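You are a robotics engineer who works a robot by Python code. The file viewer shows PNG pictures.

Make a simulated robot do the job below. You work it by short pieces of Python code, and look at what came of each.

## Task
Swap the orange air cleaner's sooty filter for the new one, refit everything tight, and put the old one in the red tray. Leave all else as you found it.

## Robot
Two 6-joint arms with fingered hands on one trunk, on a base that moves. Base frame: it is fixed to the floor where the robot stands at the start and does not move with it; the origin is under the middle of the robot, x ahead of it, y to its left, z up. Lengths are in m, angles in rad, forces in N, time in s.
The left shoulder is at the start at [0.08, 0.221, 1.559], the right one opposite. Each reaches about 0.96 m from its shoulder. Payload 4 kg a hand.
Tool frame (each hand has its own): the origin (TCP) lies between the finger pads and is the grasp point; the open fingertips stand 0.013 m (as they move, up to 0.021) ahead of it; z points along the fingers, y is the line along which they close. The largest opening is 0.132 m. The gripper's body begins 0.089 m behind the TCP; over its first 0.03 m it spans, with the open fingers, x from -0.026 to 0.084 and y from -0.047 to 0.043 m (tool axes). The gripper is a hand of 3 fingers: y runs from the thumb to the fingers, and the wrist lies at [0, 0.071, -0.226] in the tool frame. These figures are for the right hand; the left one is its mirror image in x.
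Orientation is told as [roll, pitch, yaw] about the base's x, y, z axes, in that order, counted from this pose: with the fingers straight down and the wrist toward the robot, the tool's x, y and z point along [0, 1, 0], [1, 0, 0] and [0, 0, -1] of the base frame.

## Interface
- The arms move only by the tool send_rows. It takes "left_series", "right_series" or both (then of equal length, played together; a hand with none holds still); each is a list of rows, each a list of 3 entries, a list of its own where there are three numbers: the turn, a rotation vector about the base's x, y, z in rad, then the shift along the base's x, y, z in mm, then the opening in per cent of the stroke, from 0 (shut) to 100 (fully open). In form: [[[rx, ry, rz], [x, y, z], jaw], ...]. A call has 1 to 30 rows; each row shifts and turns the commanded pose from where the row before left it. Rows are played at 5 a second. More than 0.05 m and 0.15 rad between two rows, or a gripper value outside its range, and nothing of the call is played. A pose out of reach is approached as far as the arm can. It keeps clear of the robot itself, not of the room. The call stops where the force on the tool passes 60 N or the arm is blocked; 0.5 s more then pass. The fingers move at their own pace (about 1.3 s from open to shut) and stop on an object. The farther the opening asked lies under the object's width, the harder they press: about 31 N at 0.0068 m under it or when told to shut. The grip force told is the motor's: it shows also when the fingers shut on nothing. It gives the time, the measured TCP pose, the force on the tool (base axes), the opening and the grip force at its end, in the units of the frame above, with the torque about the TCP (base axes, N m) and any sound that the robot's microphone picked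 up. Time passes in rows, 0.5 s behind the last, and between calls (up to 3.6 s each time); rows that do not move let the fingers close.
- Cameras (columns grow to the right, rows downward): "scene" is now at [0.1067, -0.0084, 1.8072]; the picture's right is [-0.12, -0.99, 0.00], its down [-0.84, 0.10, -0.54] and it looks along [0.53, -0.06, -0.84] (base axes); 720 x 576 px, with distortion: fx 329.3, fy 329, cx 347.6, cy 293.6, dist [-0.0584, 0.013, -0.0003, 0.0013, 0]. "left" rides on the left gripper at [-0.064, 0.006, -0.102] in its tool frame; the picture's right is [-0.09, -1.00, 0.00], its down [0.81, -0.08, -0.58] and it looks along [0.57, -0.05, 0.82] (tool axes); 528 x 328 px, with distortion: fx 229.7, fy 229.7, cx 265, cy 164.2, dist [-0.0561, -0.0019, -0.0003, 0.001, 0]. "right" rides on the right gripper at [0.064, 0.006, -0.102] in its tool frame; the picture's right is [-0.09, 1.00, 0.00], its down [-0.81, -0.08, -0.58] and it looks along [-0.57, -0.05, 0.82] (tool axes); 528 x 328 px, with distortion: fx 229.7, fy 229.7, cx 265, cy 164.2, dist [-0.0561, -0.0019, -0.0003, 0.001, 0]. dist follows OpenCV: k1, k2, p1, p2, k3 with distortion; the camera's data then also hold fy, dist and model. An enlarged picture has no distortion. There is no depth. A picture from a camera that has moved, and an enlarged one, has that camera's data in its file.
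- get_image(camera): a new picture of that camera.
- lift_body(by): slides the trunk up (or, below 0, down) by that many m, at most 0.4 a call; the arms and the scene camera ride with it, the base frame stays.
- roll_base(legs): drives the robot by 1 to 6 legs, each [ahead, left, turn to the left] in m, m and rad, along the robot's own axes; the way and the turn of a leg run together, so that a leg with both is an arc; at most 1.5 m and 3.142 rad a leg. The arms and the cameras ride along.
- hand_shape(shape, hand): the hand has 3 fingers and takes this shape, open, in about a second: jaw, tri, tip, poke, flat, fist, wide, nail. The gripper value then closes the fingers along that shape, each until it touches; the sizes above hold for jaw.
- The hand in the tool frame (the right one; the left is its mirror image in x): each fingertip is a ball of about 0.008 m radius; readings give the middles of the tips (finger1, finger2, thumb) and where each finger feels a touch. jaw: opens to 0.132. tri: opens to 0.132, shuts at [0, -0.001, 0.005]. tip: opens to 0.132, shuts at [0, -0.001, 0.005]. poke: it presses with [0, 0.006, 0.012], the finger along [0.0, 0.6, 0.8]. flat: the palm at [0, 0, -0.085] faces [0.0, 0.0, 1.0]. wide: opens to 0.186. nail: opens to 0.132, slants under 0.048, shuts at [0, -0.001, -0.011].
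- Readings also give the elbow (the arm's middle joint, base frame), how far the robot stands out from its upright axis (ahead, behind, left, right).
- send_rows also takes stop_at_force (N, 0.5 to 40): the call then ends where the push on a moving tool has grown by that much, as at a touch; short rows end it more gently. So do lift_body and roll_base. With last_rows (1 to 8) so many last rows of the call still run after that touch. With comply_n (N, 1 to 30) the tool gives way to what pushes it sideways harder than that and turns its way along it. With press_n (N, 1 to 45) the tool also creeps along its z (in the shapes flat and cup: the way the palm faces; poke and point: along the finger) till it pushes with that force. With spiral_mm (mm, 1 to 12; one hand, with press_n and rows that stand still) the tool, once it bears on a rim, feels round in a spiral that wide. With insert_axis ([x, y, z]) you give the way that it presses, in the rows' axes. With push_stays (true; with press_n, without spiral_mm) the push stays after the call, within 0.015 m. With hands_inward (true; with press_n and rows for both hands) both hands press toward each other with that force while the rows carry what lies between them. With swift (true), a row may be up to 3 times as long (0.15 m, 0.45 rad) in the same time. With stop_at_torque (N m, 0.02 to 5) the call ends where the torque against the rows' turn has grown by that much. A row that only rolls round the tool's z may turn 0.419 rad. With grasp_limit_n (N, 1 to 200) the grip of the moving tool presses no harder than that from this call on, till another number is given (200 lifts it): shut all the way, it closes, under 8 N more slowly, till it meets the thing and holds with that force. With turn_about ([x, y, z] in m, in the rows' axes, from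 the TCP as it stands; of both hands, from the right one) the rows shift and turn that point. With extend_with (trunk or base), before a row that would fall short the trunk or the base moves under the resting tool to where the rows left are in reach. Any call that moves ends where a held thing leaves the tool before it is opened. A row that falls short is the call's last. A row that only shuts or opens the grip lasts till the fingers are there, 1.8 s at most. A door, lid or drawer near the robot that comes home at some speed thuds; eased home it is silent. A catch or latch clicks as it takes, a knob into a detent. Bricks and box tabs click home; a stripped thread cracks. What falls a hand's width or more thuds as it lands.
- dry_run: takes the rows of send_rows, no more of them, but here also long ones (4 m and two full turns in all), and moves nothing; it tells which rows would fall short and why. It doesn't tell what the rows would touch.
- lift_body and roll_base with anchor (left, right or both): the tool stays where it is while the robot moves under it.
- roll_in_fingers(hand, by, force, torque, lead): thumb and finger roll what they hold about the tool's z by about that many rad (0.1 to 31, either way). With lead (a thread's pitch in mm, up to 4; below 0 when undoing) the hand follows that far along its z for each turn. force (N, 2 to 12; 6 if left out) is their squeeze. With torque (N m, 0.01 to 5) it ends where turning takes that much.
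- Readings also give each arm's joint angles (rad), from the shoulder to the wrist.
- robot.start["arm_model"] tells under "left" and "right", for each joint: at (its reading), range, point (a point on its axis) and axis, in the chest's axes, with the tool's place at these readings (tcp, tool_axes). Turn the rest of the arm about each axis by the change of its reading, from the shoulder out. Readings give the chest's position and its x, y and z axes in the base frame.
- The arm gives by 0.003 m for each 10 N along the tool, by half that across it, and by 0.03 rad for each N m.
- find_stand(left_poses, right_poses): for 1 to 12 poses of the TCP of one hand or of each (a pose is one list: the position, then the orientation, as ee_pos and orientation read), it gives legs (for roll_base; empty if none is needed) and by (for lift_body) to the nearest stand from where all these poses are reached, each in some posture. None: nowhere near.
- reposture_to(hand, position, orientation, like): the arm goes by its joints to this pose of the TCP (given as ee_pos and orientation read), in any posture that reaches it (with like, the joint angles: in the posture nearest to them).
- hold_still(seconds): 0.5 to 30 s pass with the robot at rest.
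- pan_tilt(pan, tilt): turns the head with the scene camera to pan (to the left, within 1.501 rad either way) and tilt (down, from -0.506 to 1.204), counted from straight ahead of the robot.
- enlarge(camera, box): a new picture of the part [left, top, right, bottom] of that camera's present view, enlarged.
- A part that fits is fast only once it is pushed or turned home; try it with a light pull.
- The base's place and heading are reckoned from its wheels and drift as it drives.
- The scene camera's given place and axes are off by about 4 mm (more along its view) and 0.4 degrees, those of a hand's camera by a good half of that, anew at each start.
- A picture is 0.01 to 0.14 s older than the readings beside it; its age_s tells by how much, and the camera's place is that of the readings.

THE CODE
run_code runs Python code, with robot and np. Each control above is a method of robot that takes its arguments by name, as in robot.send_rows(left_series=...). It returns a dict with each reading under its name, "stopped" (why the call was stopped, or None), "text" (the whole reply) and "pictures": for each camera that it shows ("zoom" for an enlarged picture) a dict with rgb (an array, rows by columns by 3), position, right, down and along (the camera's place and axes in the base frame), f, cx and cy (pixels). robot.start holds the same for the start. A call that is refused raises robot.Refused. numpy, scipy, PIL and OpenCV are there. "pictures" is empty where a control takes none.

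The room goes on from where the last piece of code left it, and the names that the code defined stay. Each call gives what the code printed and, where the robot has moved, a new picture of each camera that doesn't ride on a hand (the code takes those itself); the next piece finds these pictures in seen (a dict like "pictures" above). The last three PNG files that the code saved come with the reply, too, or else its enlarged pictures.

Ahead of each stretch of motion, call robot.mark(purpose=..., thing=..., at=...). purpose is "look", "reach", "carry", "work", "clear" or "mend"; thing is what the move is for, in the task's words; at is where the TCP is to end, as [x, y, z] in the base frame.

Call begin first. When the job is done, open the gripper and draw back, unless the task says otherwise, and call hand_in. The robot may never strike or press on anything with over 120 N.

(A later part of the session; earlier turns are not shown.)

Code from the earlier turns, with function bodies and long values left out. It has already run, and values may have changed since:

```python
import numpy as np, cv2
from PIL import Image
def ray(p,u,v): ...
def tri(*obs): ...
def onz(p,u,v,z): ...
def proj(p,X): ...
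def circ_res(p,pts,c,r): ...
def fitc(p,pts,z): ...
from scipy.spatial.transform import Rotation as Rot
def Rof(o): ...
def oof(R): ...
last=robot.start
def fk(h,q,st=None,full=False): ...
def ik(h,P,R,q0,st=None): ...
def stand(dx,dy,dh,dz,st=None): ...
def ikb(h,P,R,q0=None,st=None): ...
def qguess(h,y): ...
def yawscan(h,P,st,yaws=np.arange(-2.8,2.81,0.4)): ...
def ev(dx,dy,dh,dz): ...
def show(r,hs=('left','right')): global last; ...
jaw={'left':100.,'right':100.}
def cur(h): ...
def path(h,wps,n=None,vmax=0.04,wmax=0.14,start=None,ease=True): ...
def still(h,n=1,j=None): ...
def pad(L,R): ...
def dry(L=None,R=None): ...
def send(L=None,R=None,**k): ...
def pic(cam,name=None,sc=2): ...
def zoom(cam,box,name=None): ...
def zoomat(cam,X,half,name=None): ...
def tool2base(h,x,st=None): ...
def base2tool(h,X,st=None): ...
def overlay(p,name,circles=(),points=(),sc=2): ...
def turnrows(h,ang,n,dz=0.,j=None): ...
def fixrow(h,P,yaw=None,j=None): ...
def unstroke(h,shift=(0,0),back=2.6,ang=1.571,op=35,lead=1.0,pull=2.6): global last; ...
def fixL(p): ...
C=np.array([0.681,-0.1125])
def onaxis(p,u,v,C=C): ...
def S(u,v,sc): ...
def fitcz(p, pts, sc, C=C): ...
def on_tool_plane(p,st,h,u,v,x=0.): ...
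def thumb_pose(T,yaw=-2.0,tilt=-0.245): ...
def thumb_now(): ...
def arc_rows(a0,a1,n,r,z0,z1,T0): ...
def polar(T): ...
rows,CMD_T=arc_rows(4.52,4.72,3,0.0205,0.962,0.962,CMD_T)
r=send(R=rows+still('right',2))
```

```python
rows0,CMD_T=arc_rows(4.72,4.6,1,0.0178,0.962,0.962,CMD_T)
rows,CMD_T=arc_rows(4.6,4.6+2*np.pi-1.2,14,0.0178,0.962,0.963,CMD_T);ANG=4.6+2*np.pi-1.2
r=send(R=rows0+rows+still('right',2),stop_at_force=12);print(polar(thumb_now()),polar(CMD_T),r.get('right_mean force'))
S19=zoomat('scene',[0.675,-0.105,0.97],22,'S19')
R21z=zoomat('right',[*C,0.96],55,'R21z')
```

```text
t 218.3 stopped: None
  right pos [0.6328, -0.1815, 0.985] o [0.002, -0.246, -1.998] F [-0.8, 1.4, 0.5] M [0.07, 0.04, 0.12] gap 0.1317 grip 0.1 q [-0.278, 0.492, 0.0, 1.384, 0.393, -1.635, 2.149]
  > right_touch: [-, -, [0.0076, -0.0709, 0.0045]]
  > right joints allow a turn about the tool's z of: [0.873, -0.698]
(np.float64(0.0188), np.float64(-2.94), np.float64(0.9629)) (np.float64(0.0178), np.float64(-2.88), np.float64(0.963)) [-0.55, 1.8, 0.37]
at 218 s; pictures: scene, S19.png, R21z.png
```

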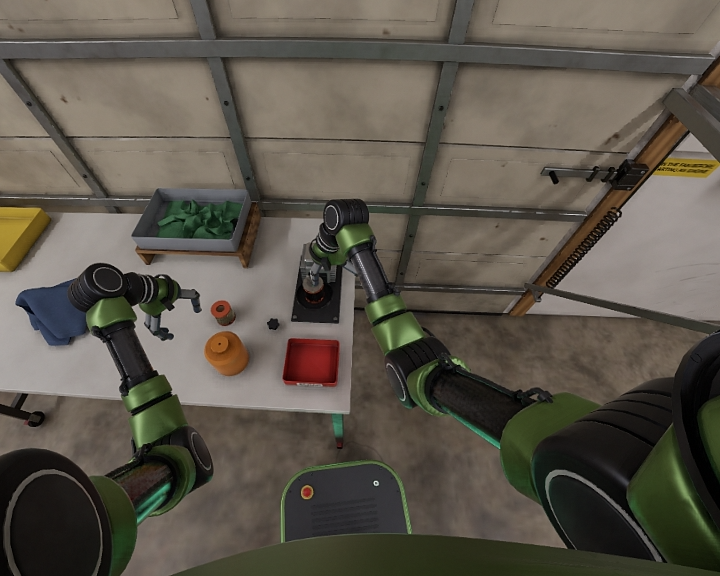

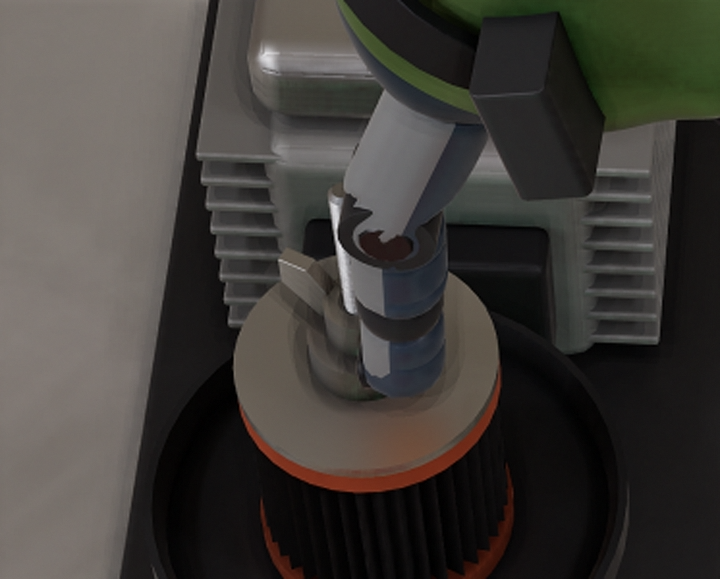

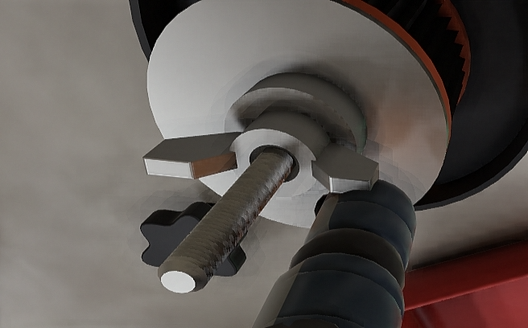

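```python
WZ=[R21z]
rows,CMD_T=arc_rows(ANG,ANG+4*np.pi,28,0.0178,0.963,0.965,CMD_T);ANG+=4*np.pi
r=send(R=rows+still('right',2),stop_at_force=12);print(polar(thumb_now()),polar(CMD_T),r.get('right_mean force'))
S20=zoomat('scene',[0.675,-0.105,0.97],22,'S20')
R22z=zoomat('right',[*C,0.96],55,'R22z');WZ.append(R22z)
```

```text
t 228.4 stopped: None
  right pos [0.6326, -0.1824, 0.9884] o [0.002, -0.246, -1.998] F [-1.2, 1.5, -0.7] M [0.03, 0.0, 0.1] gap 0.1311 grip 0.0 q [-0.278, 0.494, 0.0, 1.395, 0.393, -1.648, 2.15]
  > right_touch: [-, -, [0.0067, -0.0707, 0.0051]]
  > right joints allow a turn about the tool's z of: [0.873, -0.698]
(np.float64(0.0192), np.float64(-2.9), np.float64(0.9663)) (np.float64(0.0178), np.float64(-2.88), np.float64(0.965)) [-0.63, 2.02, 0.31]
at 228 s; pictures: scene, S20.png, R22z.png
```

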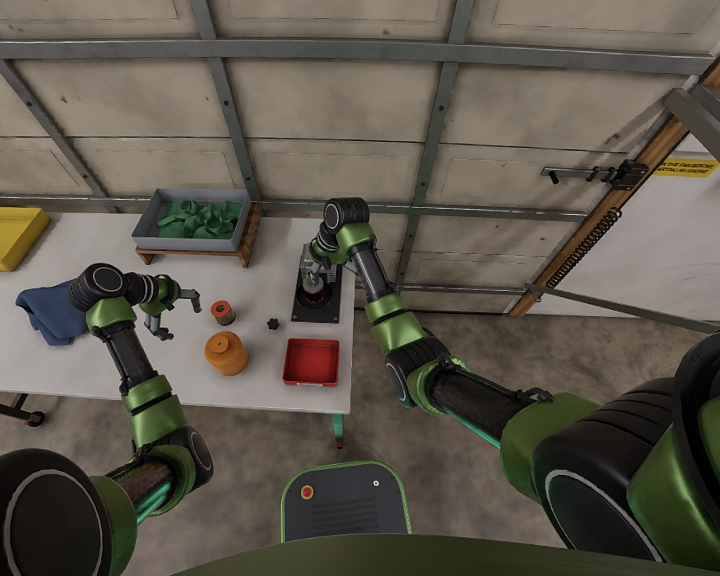

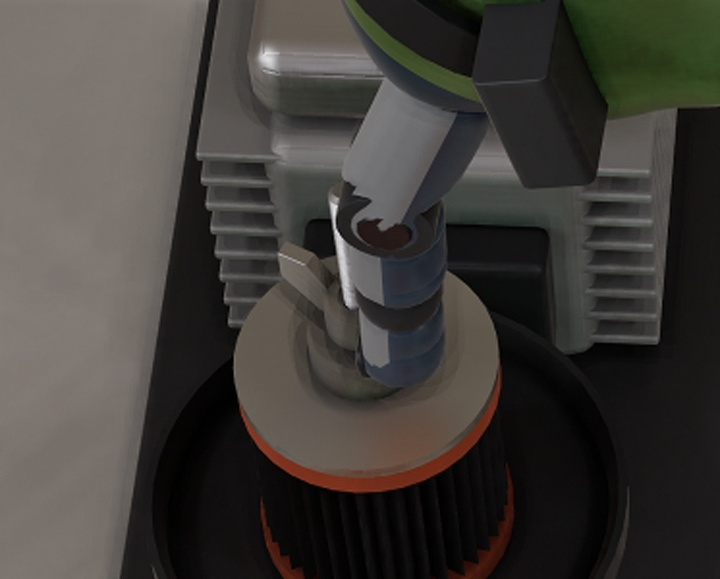

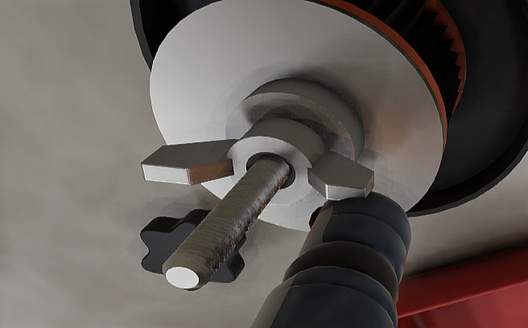

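```python
A1=ANG+2*np.pi+5.07
rows,CMD_T=arc_rows(ANG,A1,26,0.0178,0.965,0.9665,CMD_T);ANG=A1
r=send(R=rows+still('right',3),stop_at_force=12);print(polar(thumb_now()),polar(CMD_T),r.get('right_mean force'))
S21=zoomat('scene',[0.675,-0.105,0.97],22,'S21')
R23z=zoomat('right',[*C,0.96],55,'R23z');WZ.append(R23z)
```

```text
t 237.2 stopped: None
  right pos [0.6424, -0.1633, 0.9911] o [0.003, -0.248, -2.002] F [0.2, 0.4, 0.1] M [0.01, 0.02, 0.02] gap 0.1315 grip 0.0 q [-0.309, 0.525, 0.0, 1.347, 0.382, -1.62, 2.176]
  > right joints allow a turn about the tool's z of: [0.873, -0.873]
(np.float64(0.0167), np.float64(2.11), np.float64(0.9688)) (np.float64(0.0178), np.float64(2.19), np.float64(0.9665)) [0.0, -0.03, -0.04]
at 237 s; pictures: scene, S21.png, R23z.png
```

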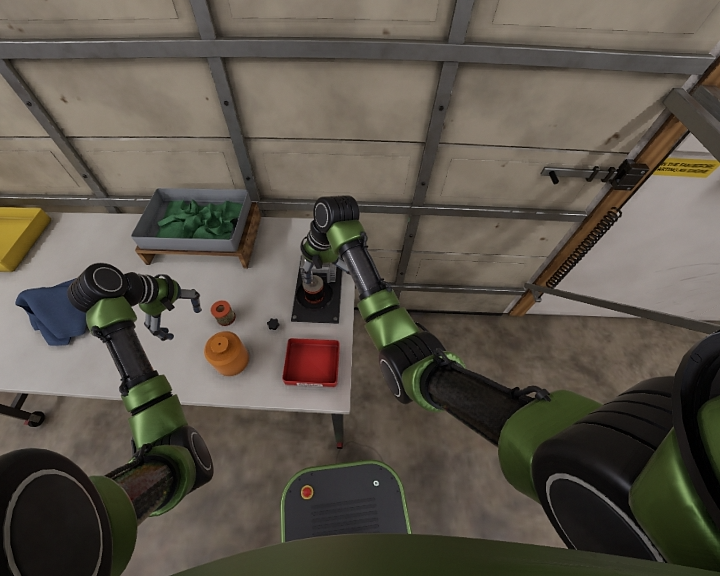

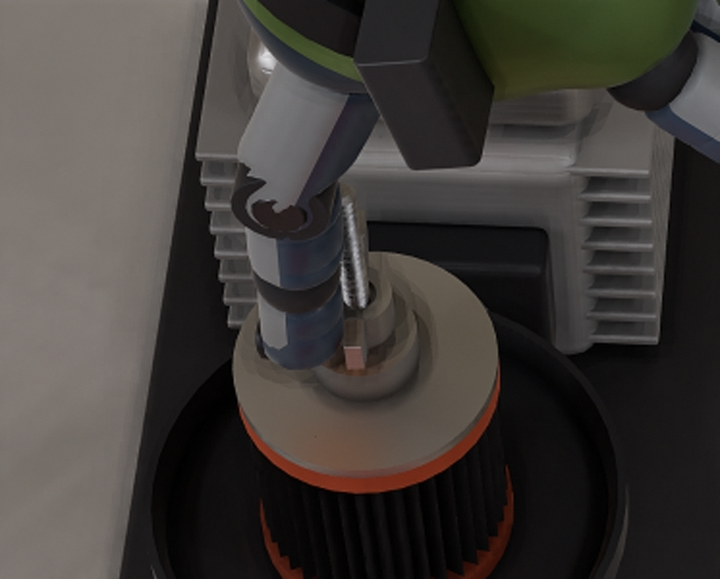

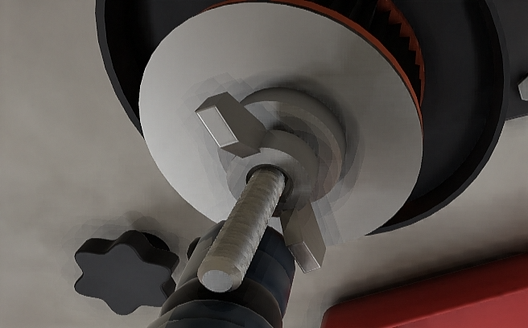

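```python
R23b=zoomat('right',[*C,0.967],32)
Image.fromarray(R23b['rgb']).resize((1056,656),Image.LANCZOS).save('R23b.png')
for z in (0.965,0.967,0.969,0.971):
    w1=onz(R23z,216,125,z);w2=onz(R23z,308,258,z);print(z,(w1+w2)/2,np.linalg.norm(w1-w2),np.arctan2(*(w1-w2)[[1,0]]))
print('stud tip',onz(R23z,218,281,0.999),'plate',fitc(R23z,[(139,118),(165,42),(250,2),(350,25),(410,95),(423,160),(400,215),(180,192)],0.938))
print('before: ',[ (z,((onz(R22z,166,173,z)+onz(R22z,351,188,z))/2).round(4)) for z in (0.965,0.967,0.969)],onz(R22z,183,277,0.999))
```

```text
0.965 [ 0.6796 -0.109   0.965 ] 0.031098455059839353 -0.26201751907569176
0.967 [ 0.6801 -0.11    0.967 ] 0.030609100928291864 -0.26201751907569215
0.969 [ 0.6805 -0.111   0.969 ] 0.03011974679674448 -0.2620175190756916
0.971 [ 0.6809 -0.1119  0.971 ] 0.02963039266519699 -0.26201751907569204
stud tip [ 0.6808 -0.1102  0.999 ] plate (array([ 0.6808, -0.1108,  0.0295]), np.float64(0.0006257555230306036))
before:  [(0.965, array([ 0.6826, -0.1106,  0.965 ])), (0.967, array([ 0.6828, -0.1119,  0.967 ])), (0.969, array([ 0.6831, -0.1132,  0.969 ]))] [ 0.6827 -0.1116  0.999 ]
at 237 s; pictures: R23b.png
```

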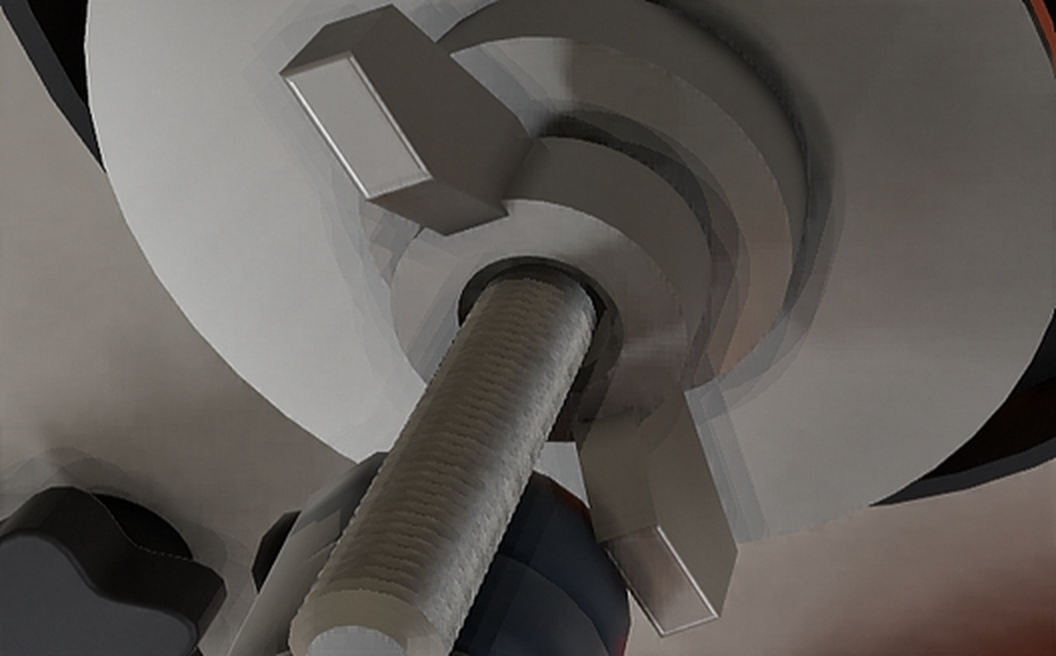

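```python
yawg=-1.83
Cn=np.array([0.681,-0.1118])
Pg=np.r_[Cn-0.003*np.array([np.cos(yawg),np.sin(yawg)]),0.965]
robot.mark(purpose='reach',thing='wing nut',at=[float(x) for x in Pg])
Rr=path('right',[(Pg,yawg,100)],n=7)
for x,j in zip(Rr,(100,100,90,76,60,44,28)): x[2]=j
def sim(h,rows,lag=0):
    P,o=cur(h);R=Rof(o);js=[jaw[h]]+[x[2] for x in rows]
    for i,(rv,sh,j) in enumerate(rows):
        P=P+np.array(sh)/1000;R=Rot.from_rotvec(rv).as_matrix()@R;j=js[min(len(js)-1,max(0,i+1+lag))];g=0.009+0.066*j/100
        T=P+np.array([[0.012,g,0.005],[-0.012,g,0.005],[0,-g,0.004]])@R.T
        print(P.round(3),round(j),np.hypot(*(T[:,:2]-C).T).round(3),np.arctan2(T[2,1]-C[1],T[2,0]-C[0]).round(2),T[:,2].round(3))
sim('right',Rr);print();sim('right',Rr,1);print();sim('right',Rr,2)
```

```text
[ 0.646 -0.158  0.988] 100 [0.13  0.132 0.022] 1.83 [1.    1.    0.968]
[ 0.653 -0.149  0.984] 100 [0.119 0.121 0.032] 1.59 [0.993 0.993 0.967]
[ 0.66  -0.139  0.98 ] 90 [0.101 0.103 0.036] 1.51 [0.984 0.984 0.966]
[ 0.666 -0.13   0.975] 76 [0.081 0.083 0.038] 1.46 [0.976 0.976 0.965]
[ 0.673 -0.121  0.971] 60 [0.06  0.062 0.038] 1.41 [0.968 0.968 0.964]
[ 0.679 -0.113  0.967] 44 [0.041 0.042 0.037] 1.35 [0.963 0.963 0.962]
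[ 0.682 -0.109  0.965] 28 [0.027 0.027 0.031] 1.32 [0.96  0.96  0.961]

[ 0.646 -0.158  0.988] 100 [0.13  0.132 0.022] 1.83 [1.    1.    0.968]
[ 0.653 -0.149  0.984] 90 [0.112 0.115 0.026] 1.69 [0.991 0.991 0.968]
[ 0.66  -0.139  0.98 ] 76 [0.092 0.095 0.028] 1.61 [0.983 0.983 0.967]
[ 0.666 -0.13   0.975] 60 [0.07  0.073 0.028] 1.54 [0.975 0.975 0.967]
[ 0.673 -0.121  0.971] 44 [0.049 0.052 0.028] 1.46 [0.968 0.968 0.965]
[ 0.679 -0.113  0.967] 28 [0.03  0.032 0.026] 1.37 [0.963 0.963 0.962]
[ 0.682 -0.109  0.965] 28 [0.027 0.027 0.031] 1.32 [0.96  0.96  0.961]

[ 0.646 -0.158  0.988] 90 [0.123 0.126 0.017] 2.07 [0.999 0.999 0.969]
[ 0.653 -0.149  0.984] 76 [0.103 0.106 0.018] 1.92 [0.99  0.99  0.969]
[ 0.66  -0.139  0.98 ] 60 [0.081 0.084 0.018] 1.83 [0.981 0.981 0.969]
[ 0.666 -0.13   0.975] 44 [0.06  0.063 0.018] 1.71 [0.974 0.974 0.968]
[ 0.673 -0.121  0.971] 28 [0.039 0.042 0.018] 1.57 [0.967 0.967 0.965]
[ 0.679 -0.113  0.967] 28 [0.03  0.032 0.026] 1.37 [0.963 0.963 0.962]
[ 0.682 -0.109  0.965] 28 [0.027 0.027 0.031] 1.32 [0.96  0.96  0.961]
at 237 s; pictures: none, as the robot has not moved
```

```python
r=send(R=Rr+still('right',1,28));print(r['right_fingertips'])
T=tool2base('right',r['right_fingertips'])
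R24z=zoom('right',[190,90,340,200]);overlay(R24z,'R24z',[([*C,0.969],0.018)],[(t,0.008) for t in T]+[([*C,0.999],0.003)])
S22=zoomat('scene',[0.675,-0.105,0.97],22,'S22')
```

```text
t 239.4 stopped: None
  right pos [0.6789, -0.1112, 0.9669] o [-0.004, -0.001, -1.833] F [-0.1, 0.4, 0.2] M [0.01, 0.01, -0.03] gap 0.0419 grip 3.3 q [-0.3, 0.59, 0.0, 1.138, 0.648, -1.466, 1.951]
  > right joints allow a turn about the tool's z of: [0.873, -1.222]
[[0.0121, 0.0286, 0.0049], [-0.0122, 0.0297, 0.0048], [0.0002, -0.0287, 0.003]]
at 239 s; pictures: scene, R24z.png, S22.png
```

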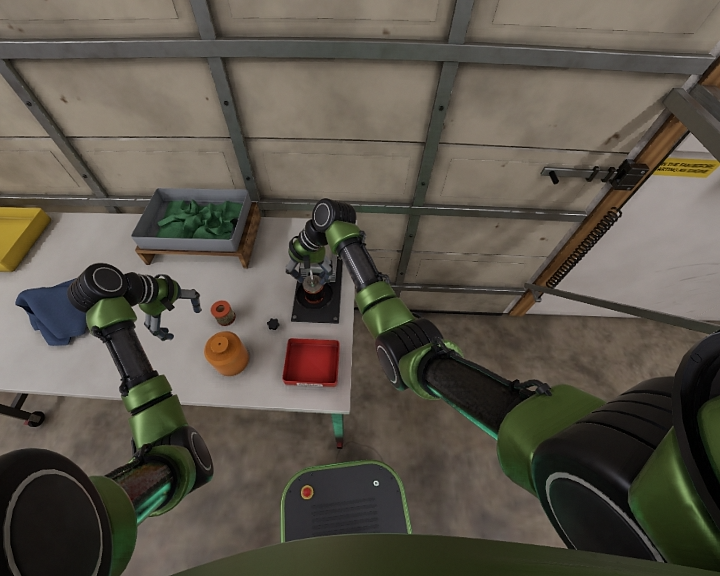

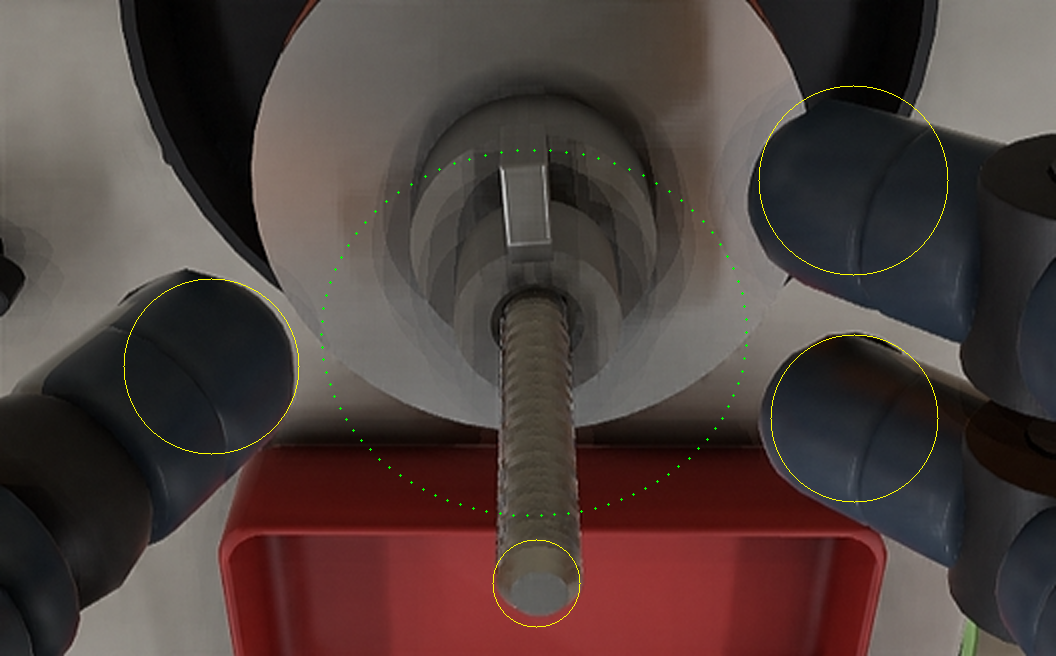

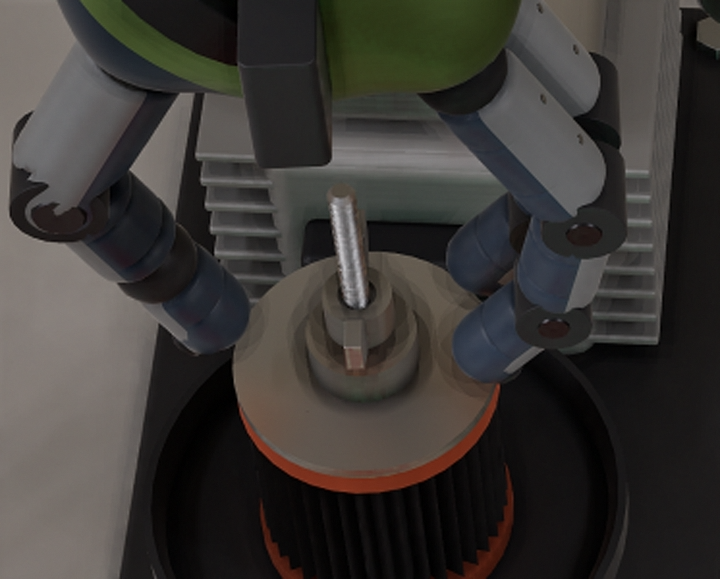

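```python
g=robot.get_image(camera='right');print(g['text'][:900]);print(g['pictures']['right']['position'],R24z['position'])
print(base2tool('right',[*C,0.96]))
```

```text
taken
[ 0.7375 -0.1328  1.0677] [ 0.7375 -0.1328  1.0677]
[[0.0024 0.0007 0.0069]]
at 239 s; pictures: none, as the robot has not moved
```

```python
p,o=cur('right');dl=(Pg-p)*1000
r=send(R=[[[0,0,0],(dl*0.5).tolist(),22],[[0,0,0],(dl*0.4).tolist(),17]]+still('right',1,17));print(r['right_fingertips'],base2tool('right',[*C,0.96]))
T=tool2base('right',r['right_fingertips'])
R24z=zoom('right',[190,90,340,200]);overlay(R24z,'R24z',[([*C,0.969],0.018)],[(t,0.008) for t in T]+[([*C,0.999],0.003)])
S22=zoomat('scene',[0.675,-0.105,0.97],22,'S22')
```

```text
t 240.7 stopped: None
  right pos [0.6822, -0.1081, 0.9643] o [-0.004, -0.001, -1.833] F [0.6, 0.2, 0.5] M [-0.04, -0.02, -0.02] gap 0.0202 grip 0.1 q [-0.304, 0.602, 0.0, 1.11, 0.649, -1.45, 1.946]
  > right joints allow a turn about the tool's z of: [0.873, -1.047]
[[0.0124, 0.018, 0.0053], [-0.0124, 0.018, 0.0047], [0.0003, -0.0182, 0.0046]] [[-0.      0.0046  0.0043]]
at 241 s; pictures: scene, R24z.png, S22.png
```

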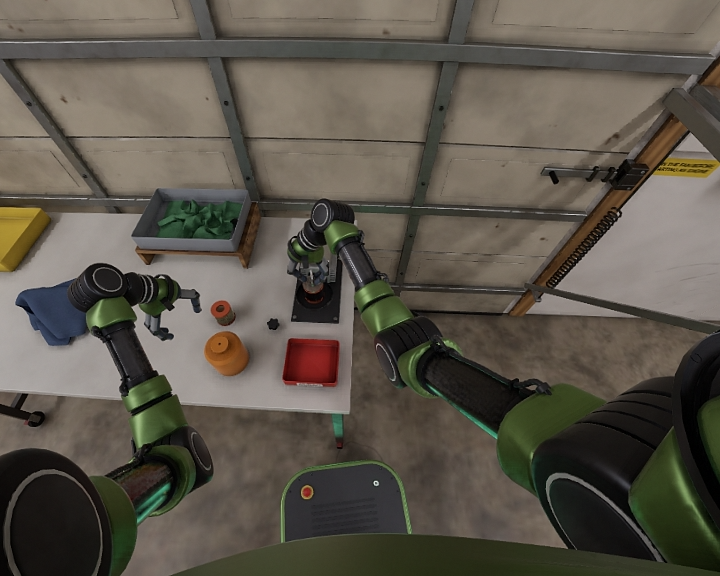

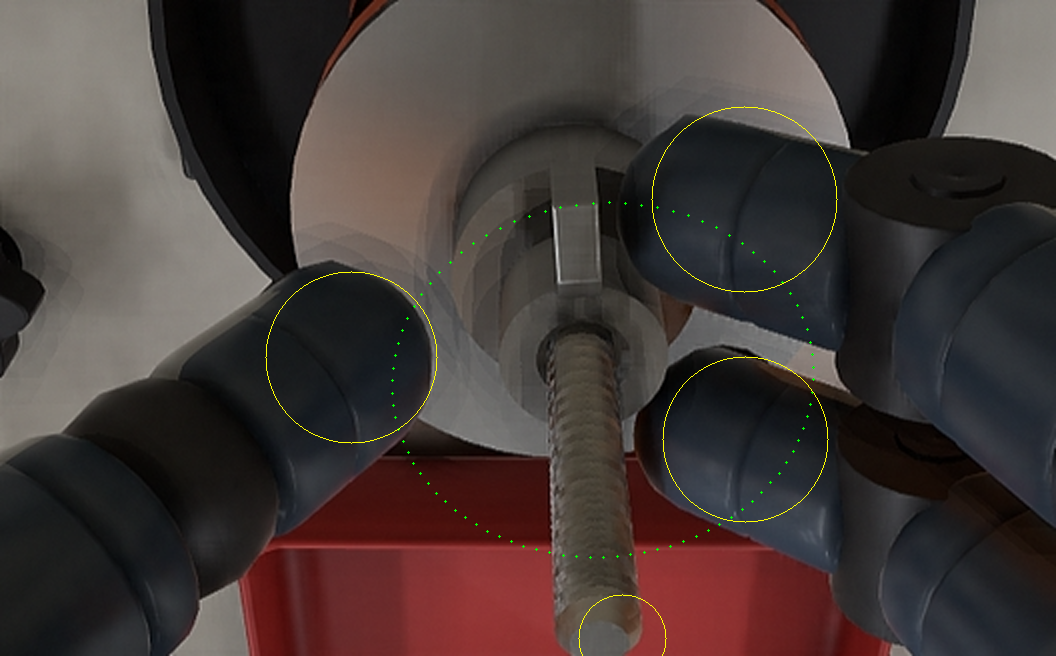

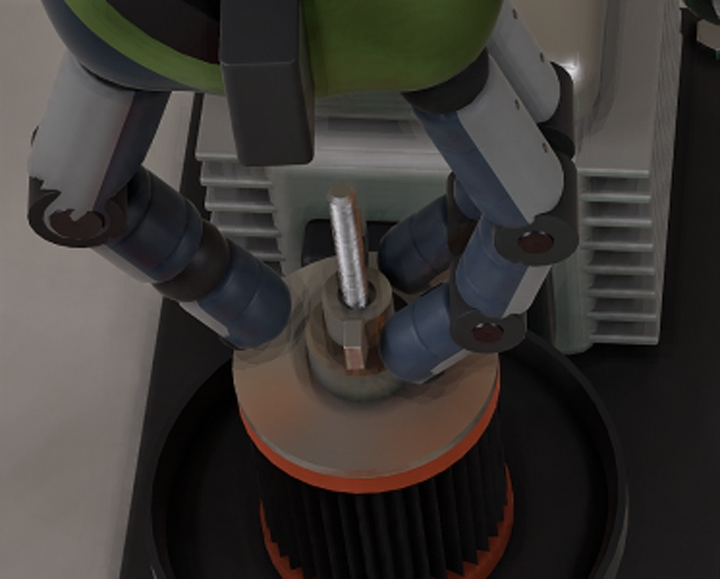

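```python
r=send(R=still('right',3,0),grasp_limit_n=12);print(r['right_fingertips'],r.get('right_mean force'))
NUT_GRIP=dict(last)
R25z=zoom('right',[190,90,340,200],'R25z')
robot.mark(purpose='carry',thing='wing nut',at=[0.682,-0.109,1.03])
r=send(R=[[[0,0,0],[0,0,2],0],[[0,0,0],[0,0,4],0],[[0,0,0],[0,0,5],0]]+still('right',2),stop_at_force=6);print(r['right_fingertips'],r.get('right_mean force'))
R26z=zoom('right',[190,90,340,200],'R26z')
S23=zoomat('scene',[0.675,-0.105,0.97],22,'S23')
```

```text
t 242.4 stopped: None
  right pos [0.6822, -0.1078, 0.9636] o [-0.004, -0.001, -1.833] F [-0.9, -2.8, 0.2] M [-0.04, -0.01, 0.0] gap 0.0063 grip 12.2 q [-0.304, 0.602, 0.0, 1.112, 0.649, -1.452, 1.946]
  > right_touch: [[0.011, 0.0074, 0.0051], [-0.0106, 0.0072, 0.0055], [0.0004, -0.003, 0.0021]]
  > right joints allow a turn about the tool's z of: [0.873, -1.047]
[[0.012, 0.0121, 0.0048], [-0.0122, 0.0119, 0.0045], [-0.0006, -0.0092, 0.0032]] [-0.48, -1.35, 0.17]
t 243.9 stopped: None
  right pos [0.682, -0.1079, 0.9747] o [-0.004, -0.001, -1.833] F [1.3, -2.4, -0.9] M [0.0, -0.01, 0.02] gap 0.006 grip 11.8 q [-0.305, 0.599, 0.0, 1.147, 0.646, -1.477, 1.965]
  > right_touch: [[0.0112, 0.0084, 0.0048], [-0.0096, 0.0065, 0.0045], [0.0009, -0.0031, 0.0023]]
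  > right joints allow a turn about the tool's z of: [0.873, -1.222]
[[0.0116, 0.0124, 0.0047], [-0.0116, 0.0119, 0.006], [-0.0006, -0.0092, 0.0032]] [0.15, -2.47, -1.2]
at 244 s; pictures: scene, R25z.png, R26z.png, S23.png
```

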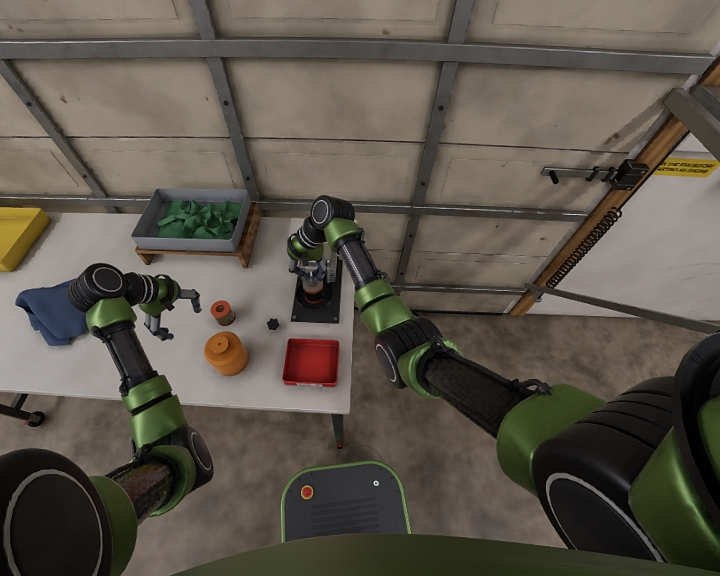

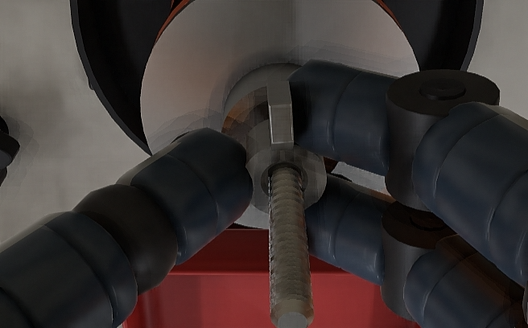

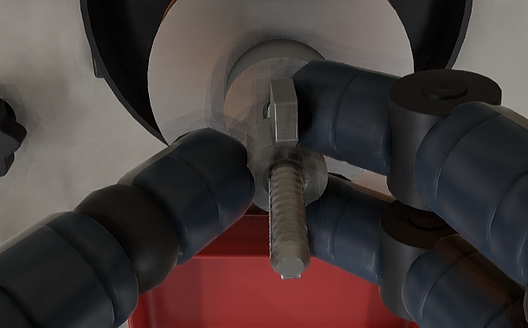

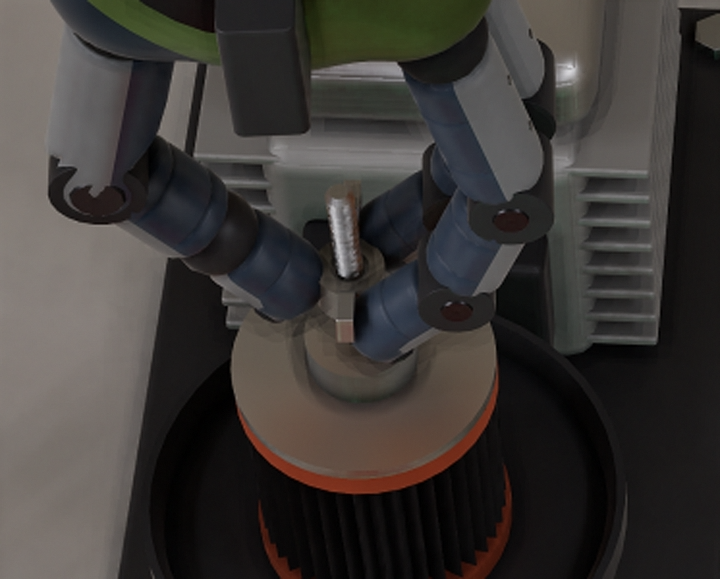

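```python
rows=[[[0,0,0],[0,-0.9,6],0],[[0,0,0],[0,0,11],0],[[0,0,0],[0,0,14],0],[[0,0,0],[0,0,14],0],[[0,0,0],[0,0,8],0]]
r=send(R=rows);print(r['right_fingertips'])
NUT_UP=dict(last)
R27z=zoom('right',[220,90,320,190]);Image.fromarray(R27z['rgb']).resize((1056,656),Image.LANCZOS).save('R27z.png')
S24=zoomat('scene',[0.678,-0.105,1.0],22,'S24')
```

```text
t 245.5 stopped: None
  right pos [0.6807, -0.1084, 1.0286] o [-0.004, 0.001, -1.833] F [0.4, 0.3, 0.0] M [0.02, 0.02, -0.01] gap 0.0071 grip 11.4 q [-0.302, 0.62, 0.0, 1.267, 0.644, -1.59, 2.049]
  > right_touch: [[0.0114, 0.007, 0.0051], [-0.0097, 0.0059, 0.0037], [0.001, -0.0024, 0.0033]]
  > right joints allow a turn about the tool's z of: [0.873, -0.873]
[[0.0116, 0.0124, 0.0047], [-0.0115, 0.0109, 0.005], [-0.0006, -0.0092, 0.0032]]
at 245 s; pictures: scene, R27z.png, S24.png
```

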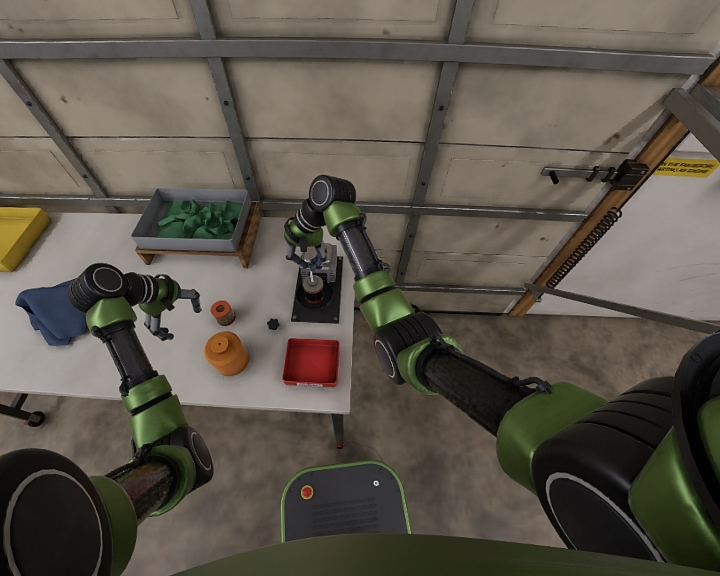

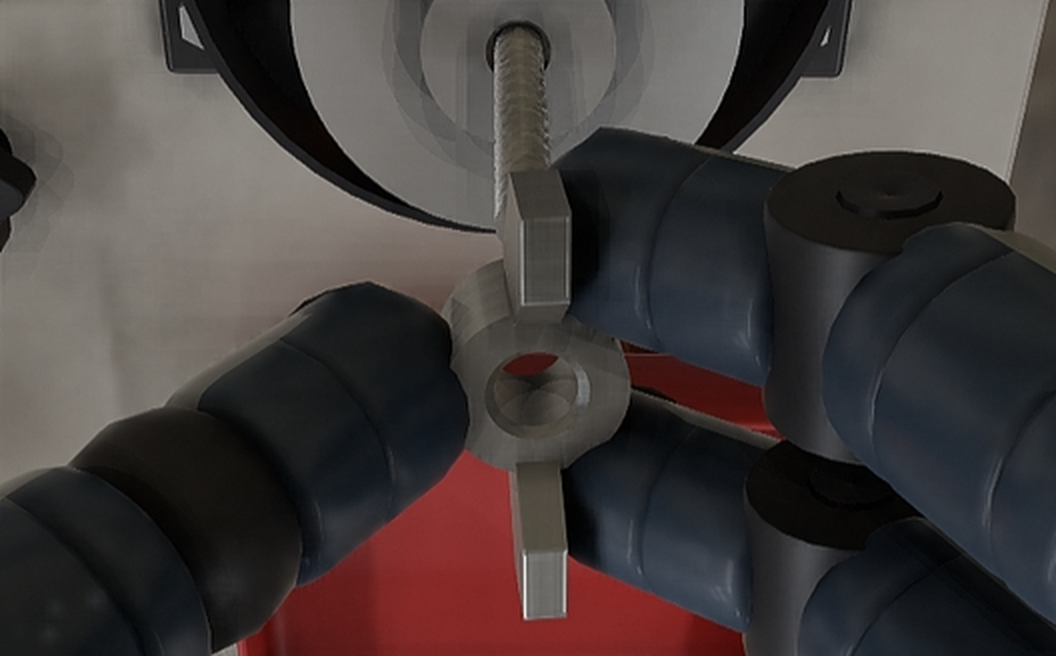

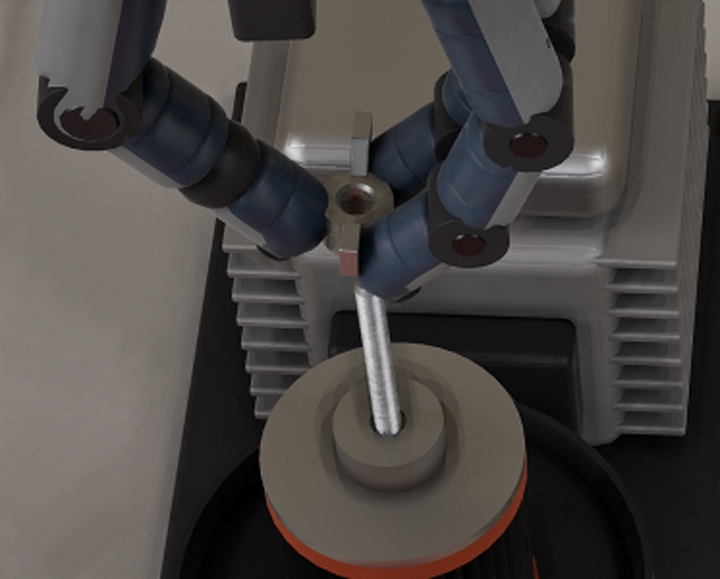

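```python
for P,ys in (([*C,0.92],(1.5,1.7,1.9)),([*C,1.09],(1.5,1.7)),([0.75,0.045,0.81],(1.7,1.9,2.1)),([0.7345,0.171,0.85],(1.7,1.9)),([0.497,-0.05,0.85],(1.7,1.9))):
    print(P,[ikb('left',np.array(P),Rof([0,0,y]),qguess('left',y+0.2))[1:] for y in ys])
robot.mark(purpose='reach',thing="filter's metal plate",at=[0.681,-0.114,0.951])
YL=1.7
uL=np.array([np.cos(YL),np.sin(YL)])
Pp=np.r_[C-0.002*uL,0.9515]
Op=oof(Rof([0,0,YL])@Rot.from_euler('x',-0.03).as_matrix());print(Op)
Rr=path('right',[([0.70,-0.16,1.04],-2.05,0),([0.75,-0.29,1.04],-2.6,0)],n=9)
Ll=path('left',[([0.655,0.09,1.035],1.9,45),([0.678,-0.10,1.035],Op,30),([Pp[0],Pp[1],1.0],Op,28),([Pp[0],Pp[1],0.975],Op,26)],vmax=0.036)
d=dry(Ll,Rr);sim('left',Ll)
```

```text
[np.float64(0.681), np.float64(-0.1125), 0.92] [(np.float64(3.7385453054023365e-13), np.float64(0.6348228242409131)), (np.float64(2.390055425575961e-12), np.float64(0.7366117166814214)), (np.float64(2.7575519968990647e-12), np.float64(0.730025090323859))]
[np.float64(0.681), np.float64(-0.1125), 1.09] [(np.float64(2.9173096440744735e-10), np.float64(0.27901436309712446)), (np.float64(7.296033235998106e-12), np.float64(0.36525544472111116))]
[0.75, 0.045, 0.81] [(np.float64(0.004878988399165039), np.float64(2.474298543830855e-12)), (np.float64(1.0735120768343749e-08), np.float64(0.1960152795304282)), (np.float64(1.8345902409050702e-08), np.float64(0.3606658368480229))]
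[0.7345, 0.171, 0.85] [(np.float64(7.529533704630093e-12), np.float64(0.5756846967336381)), (np.float64(1.679359754104242e-12), np.float64(0.6731562860870202))]
[0.497, -0.05, 0.85] [(np.float64(2.685218397570844e-10), np.float64(0.7717361045068716)), (np.float64(7.627314539788731e-10), np.float64(0.676410103761985))]
[ 0.   -0.03  1.7 ]
DRY 12 every row is in reach
left fingertips at the last pose, as now bent (base frame): [[0.687, -0.07, 0.972], [0.663, -0.073, 0.971], [0.687, -0.159, 0.97]]
right fingertips at the last pose, as now bent (base frame): [[0.747, -0.308, 1.034], [0.736, -0.286, 1.034], [0.759, -0.286, 1.036]]
[0.635 0.21  1.007] 54 [0.365 0.372 0.285] 1.66 [1.002 1.002 1.004]
[0.641 0.175 1.019] 51 [0.329 0.335 0.25 ] 1.66 [1.014 1.014 1.016]
[0.647 0.14  1.029] 49 [0.292 0.298 0.215] 1.65 [1.024 1.024 1.025]
[0.653 0.104 1.034] 46 [0.255 0.26  0.181] 1.65 [1.029 1.029 1.031]
[0.658 0.067 1.035] 43 [0.217 0.221 0.144] 1.65 [1.03  1.03  1.031]
[0.663 0.026 1.035] 40 [0.174 0.177 0.104] 1.66 [1.03  1.03  1.031]
[ 0.668 -0.016  1.035] 37 [0.131 0.132 0.064] 1.68 [1.031 1.031 1.03 ]
[ 0.672 -0.055  1.035] 34 [0.09  0.09  0.026] 1.73 [1.031 1.031 1.03 ]
[ 0.676 -0.087  1.035] 31 [0.058 0.057 0.004] -1.9 [1.031 1.031 1.03 ]
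[ 0.68  -0.108  1.026] 29 [0.036 0.035 0.023] -1.47 [1.022 1.022 1.021]
[ 0.681 -0.114  0.992] 27 [0.028 0.028 0.029] -1.44 [0.988 0.988 0.987]
[ 0.681 -0.114  0.975] 26 [0.027 0.027 0.028] -1.44 [0.971 0.971 0.97 ]
at 245 s; pictures: scene
```

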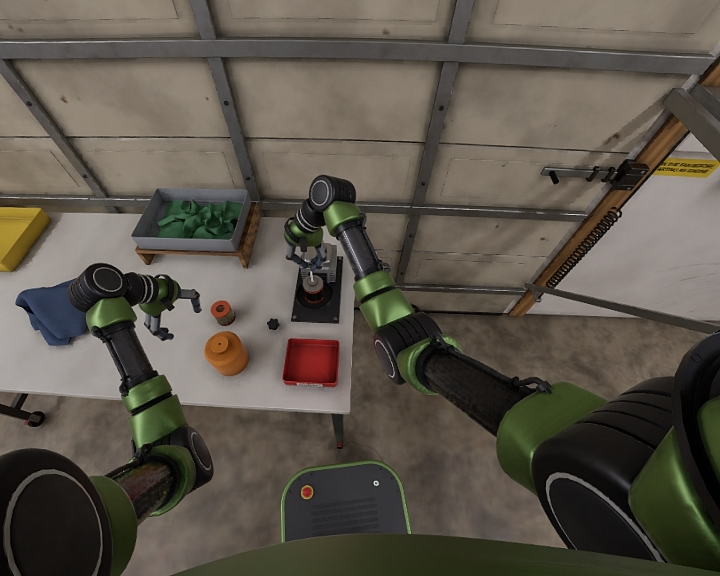

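```python
r=send(Ll,Rr);print(r['left_fingertips'],base2tool('left',[*C,0.9485]))
T=tool2base('left',r['left_fingertips'])
L8z=fixL(zoom('left',[190,80,340,190]));overlay(L8z,'L8z',[([*C,0.9485],0.012),([*C,0.938],0.029)],[(t,0.008) for t in T]+[([*C,0.999],0.003)])
R28z=zoom('right',[195,165,315,290]);overlay(R28z,'R28z',[([*C,0.9485],0.012)],[(t,0.008) for t in T],sc=2)
R29z=zoom('right',[220,90,320,190]);Image.fromarray(R29z['rgb']).resize((1056,656),Image.LANCZOS).save('R29z.png')
```

```text
t 249.3 stopped: None
  left pos [0.6803, -0.1159, 0.9772] o [-0.003, -0.031, 1.702] F [-0.2, -0.4, -0.5] M [0.0, 0.01, 0.02] gap 0.0343 grip 0.1 q [-0.257, 0.518, 0.0, 1.299, 0.546, -1.424, 2.183]
  right pos [0.7518, -0.2896, 1.0394] o [0.002, -0.005, -2.596] F [0.7, 0.9, 0.2] M [-0.02, -0.03, 0.01] gap 0.0069 grip 11.8 q [-0.059, 0.724, 0.0, 1.114, 0.433, -1.29, 2.45]
  > right_touch: [[0.0112, 0.0073, 0.0051], [-0.0105, 0.0066, 0.0052], [0.001, -0.0036, 0.0044]]
  > left joints allow a turn about the tool's z of: [1.396, -0.698]
  > right joints allow a turn about the tool's z of: [0.349, -1.047]
[[-0.0124, 0.0254, 0.0053], [0.0118, 0.0248, 0.0052], [0.0005, -0.0266, 0.0036]] [[-0.0011  0.0024  0.0288]]
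at 249 s; pictures: scene, L8z.png, R28z.png, R29z.png
```

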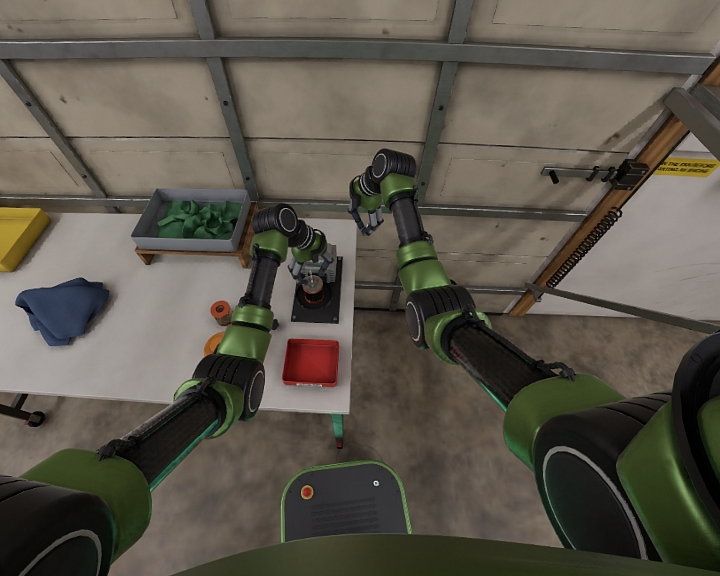

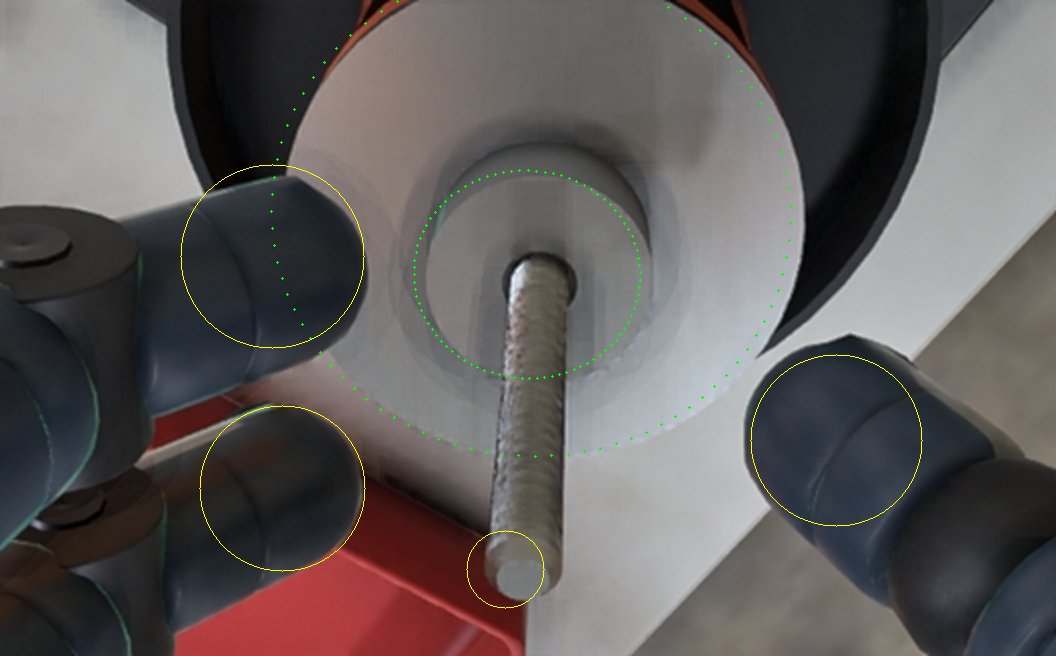

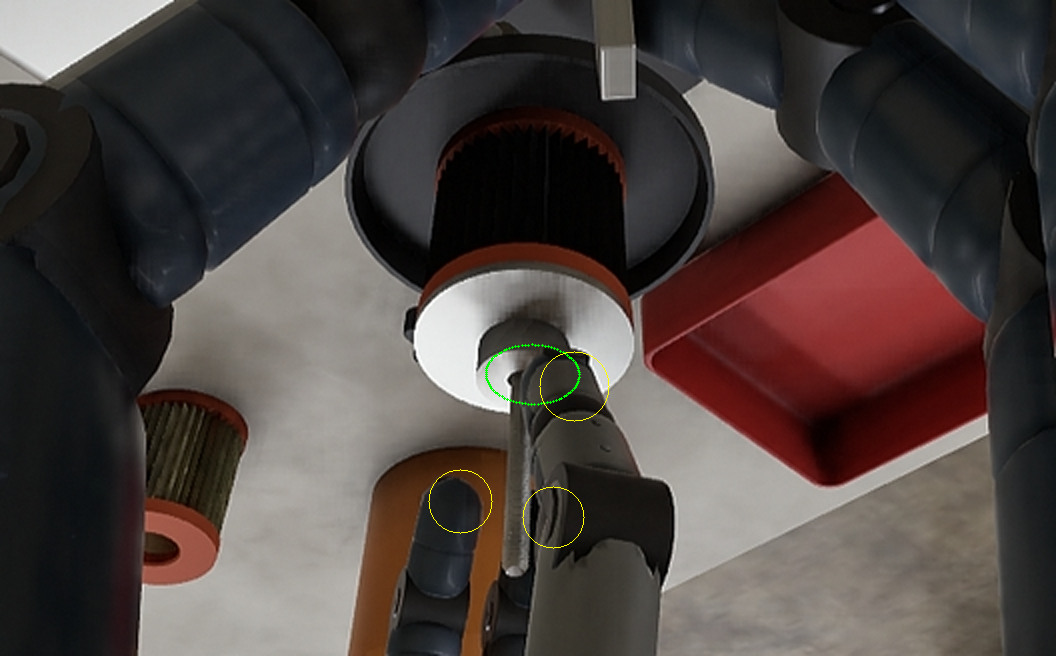

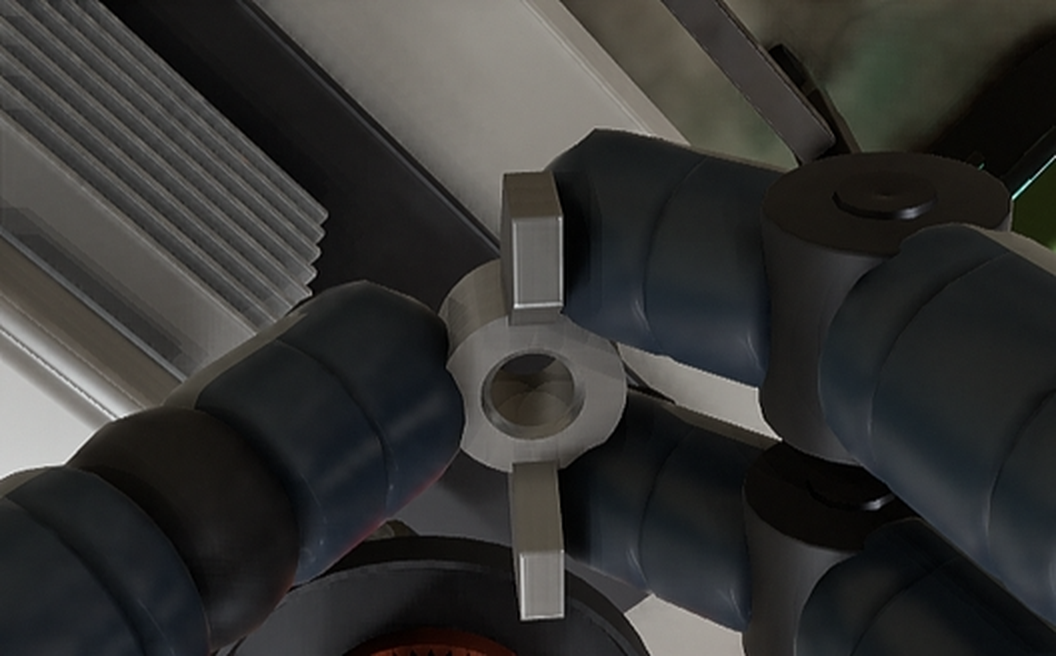

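```python
rows=[[[0,0,0],[0.2,-0.6,-5],24],[[0,0,0],[0,-0.6,-5],23]]+[[[0,0,0],[0,0,-5],23]]*2+[[[0,0,0],[0,0,-2],23]]*6
r=send(rows,stop_at_force=2.0);print(r['left_fingertips'],base2tool('left',[*C,0.9485]))
T=tool2base('left',r['left_fingertips']);print(T)
L8z=fixL(zoom('left',[190,80,340,190]));overlay(L8z,'L8z',[([*C,0.9485],0.012),([*C,0.938],0.029)],[(t,0.008) for t in T]+[([*C,0.999],0.003)])
S25=zoomat('scene',[0.678,-0.105,0.955],20,'S25')
```

```text
t 251.3 stopped: stopped in row 8 (left hand): the force on the tool changed by as much as was asked; the commanded pose now lies on the row's line, as far along as the tool got
  left pos [0.6819, -0.1171, 0.9533] o [-0.002, -0.031, 1.702] F [0.6, 0.5, 1.3] M [0.04, 0.01, 0.0] gap 0.0319 grip 0.1 q [-0.258, 0.517, 0.0, 1.227, 0.552, -1.361, 2.149]
  > left_touch: [-, [0.0068, 0.0225, 0.0134], -]
  > right_touch: [[0.01, 0.006, 0.0056], [-0.0104, 0.0068, 0.0052], [0.001, -0.0042, 0.0048]]
  > left joints allow a turn about the tool's z of: [1.396, -0.698]
  > stopped in row 8 (left hand): the force on the tool changed by as much as was asked; the commanded pose now lies on the row's line, as far along as the tool got
[[-0.0119, 0.0231, 0.0049], [0.0121, 0.0247, 0.0042], [-0.0001, -0.0243, 0.0041]] [[0.0003 0.0045 0.0049]]
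[[ 0.6907 -0.0925  0.9491]
 [ 0.6667 -0.0941  0.9498]
 [ 0.6852 -0.141   0.9484]]
at 251 s; pictures: scene, L8z.png, S25.png
```

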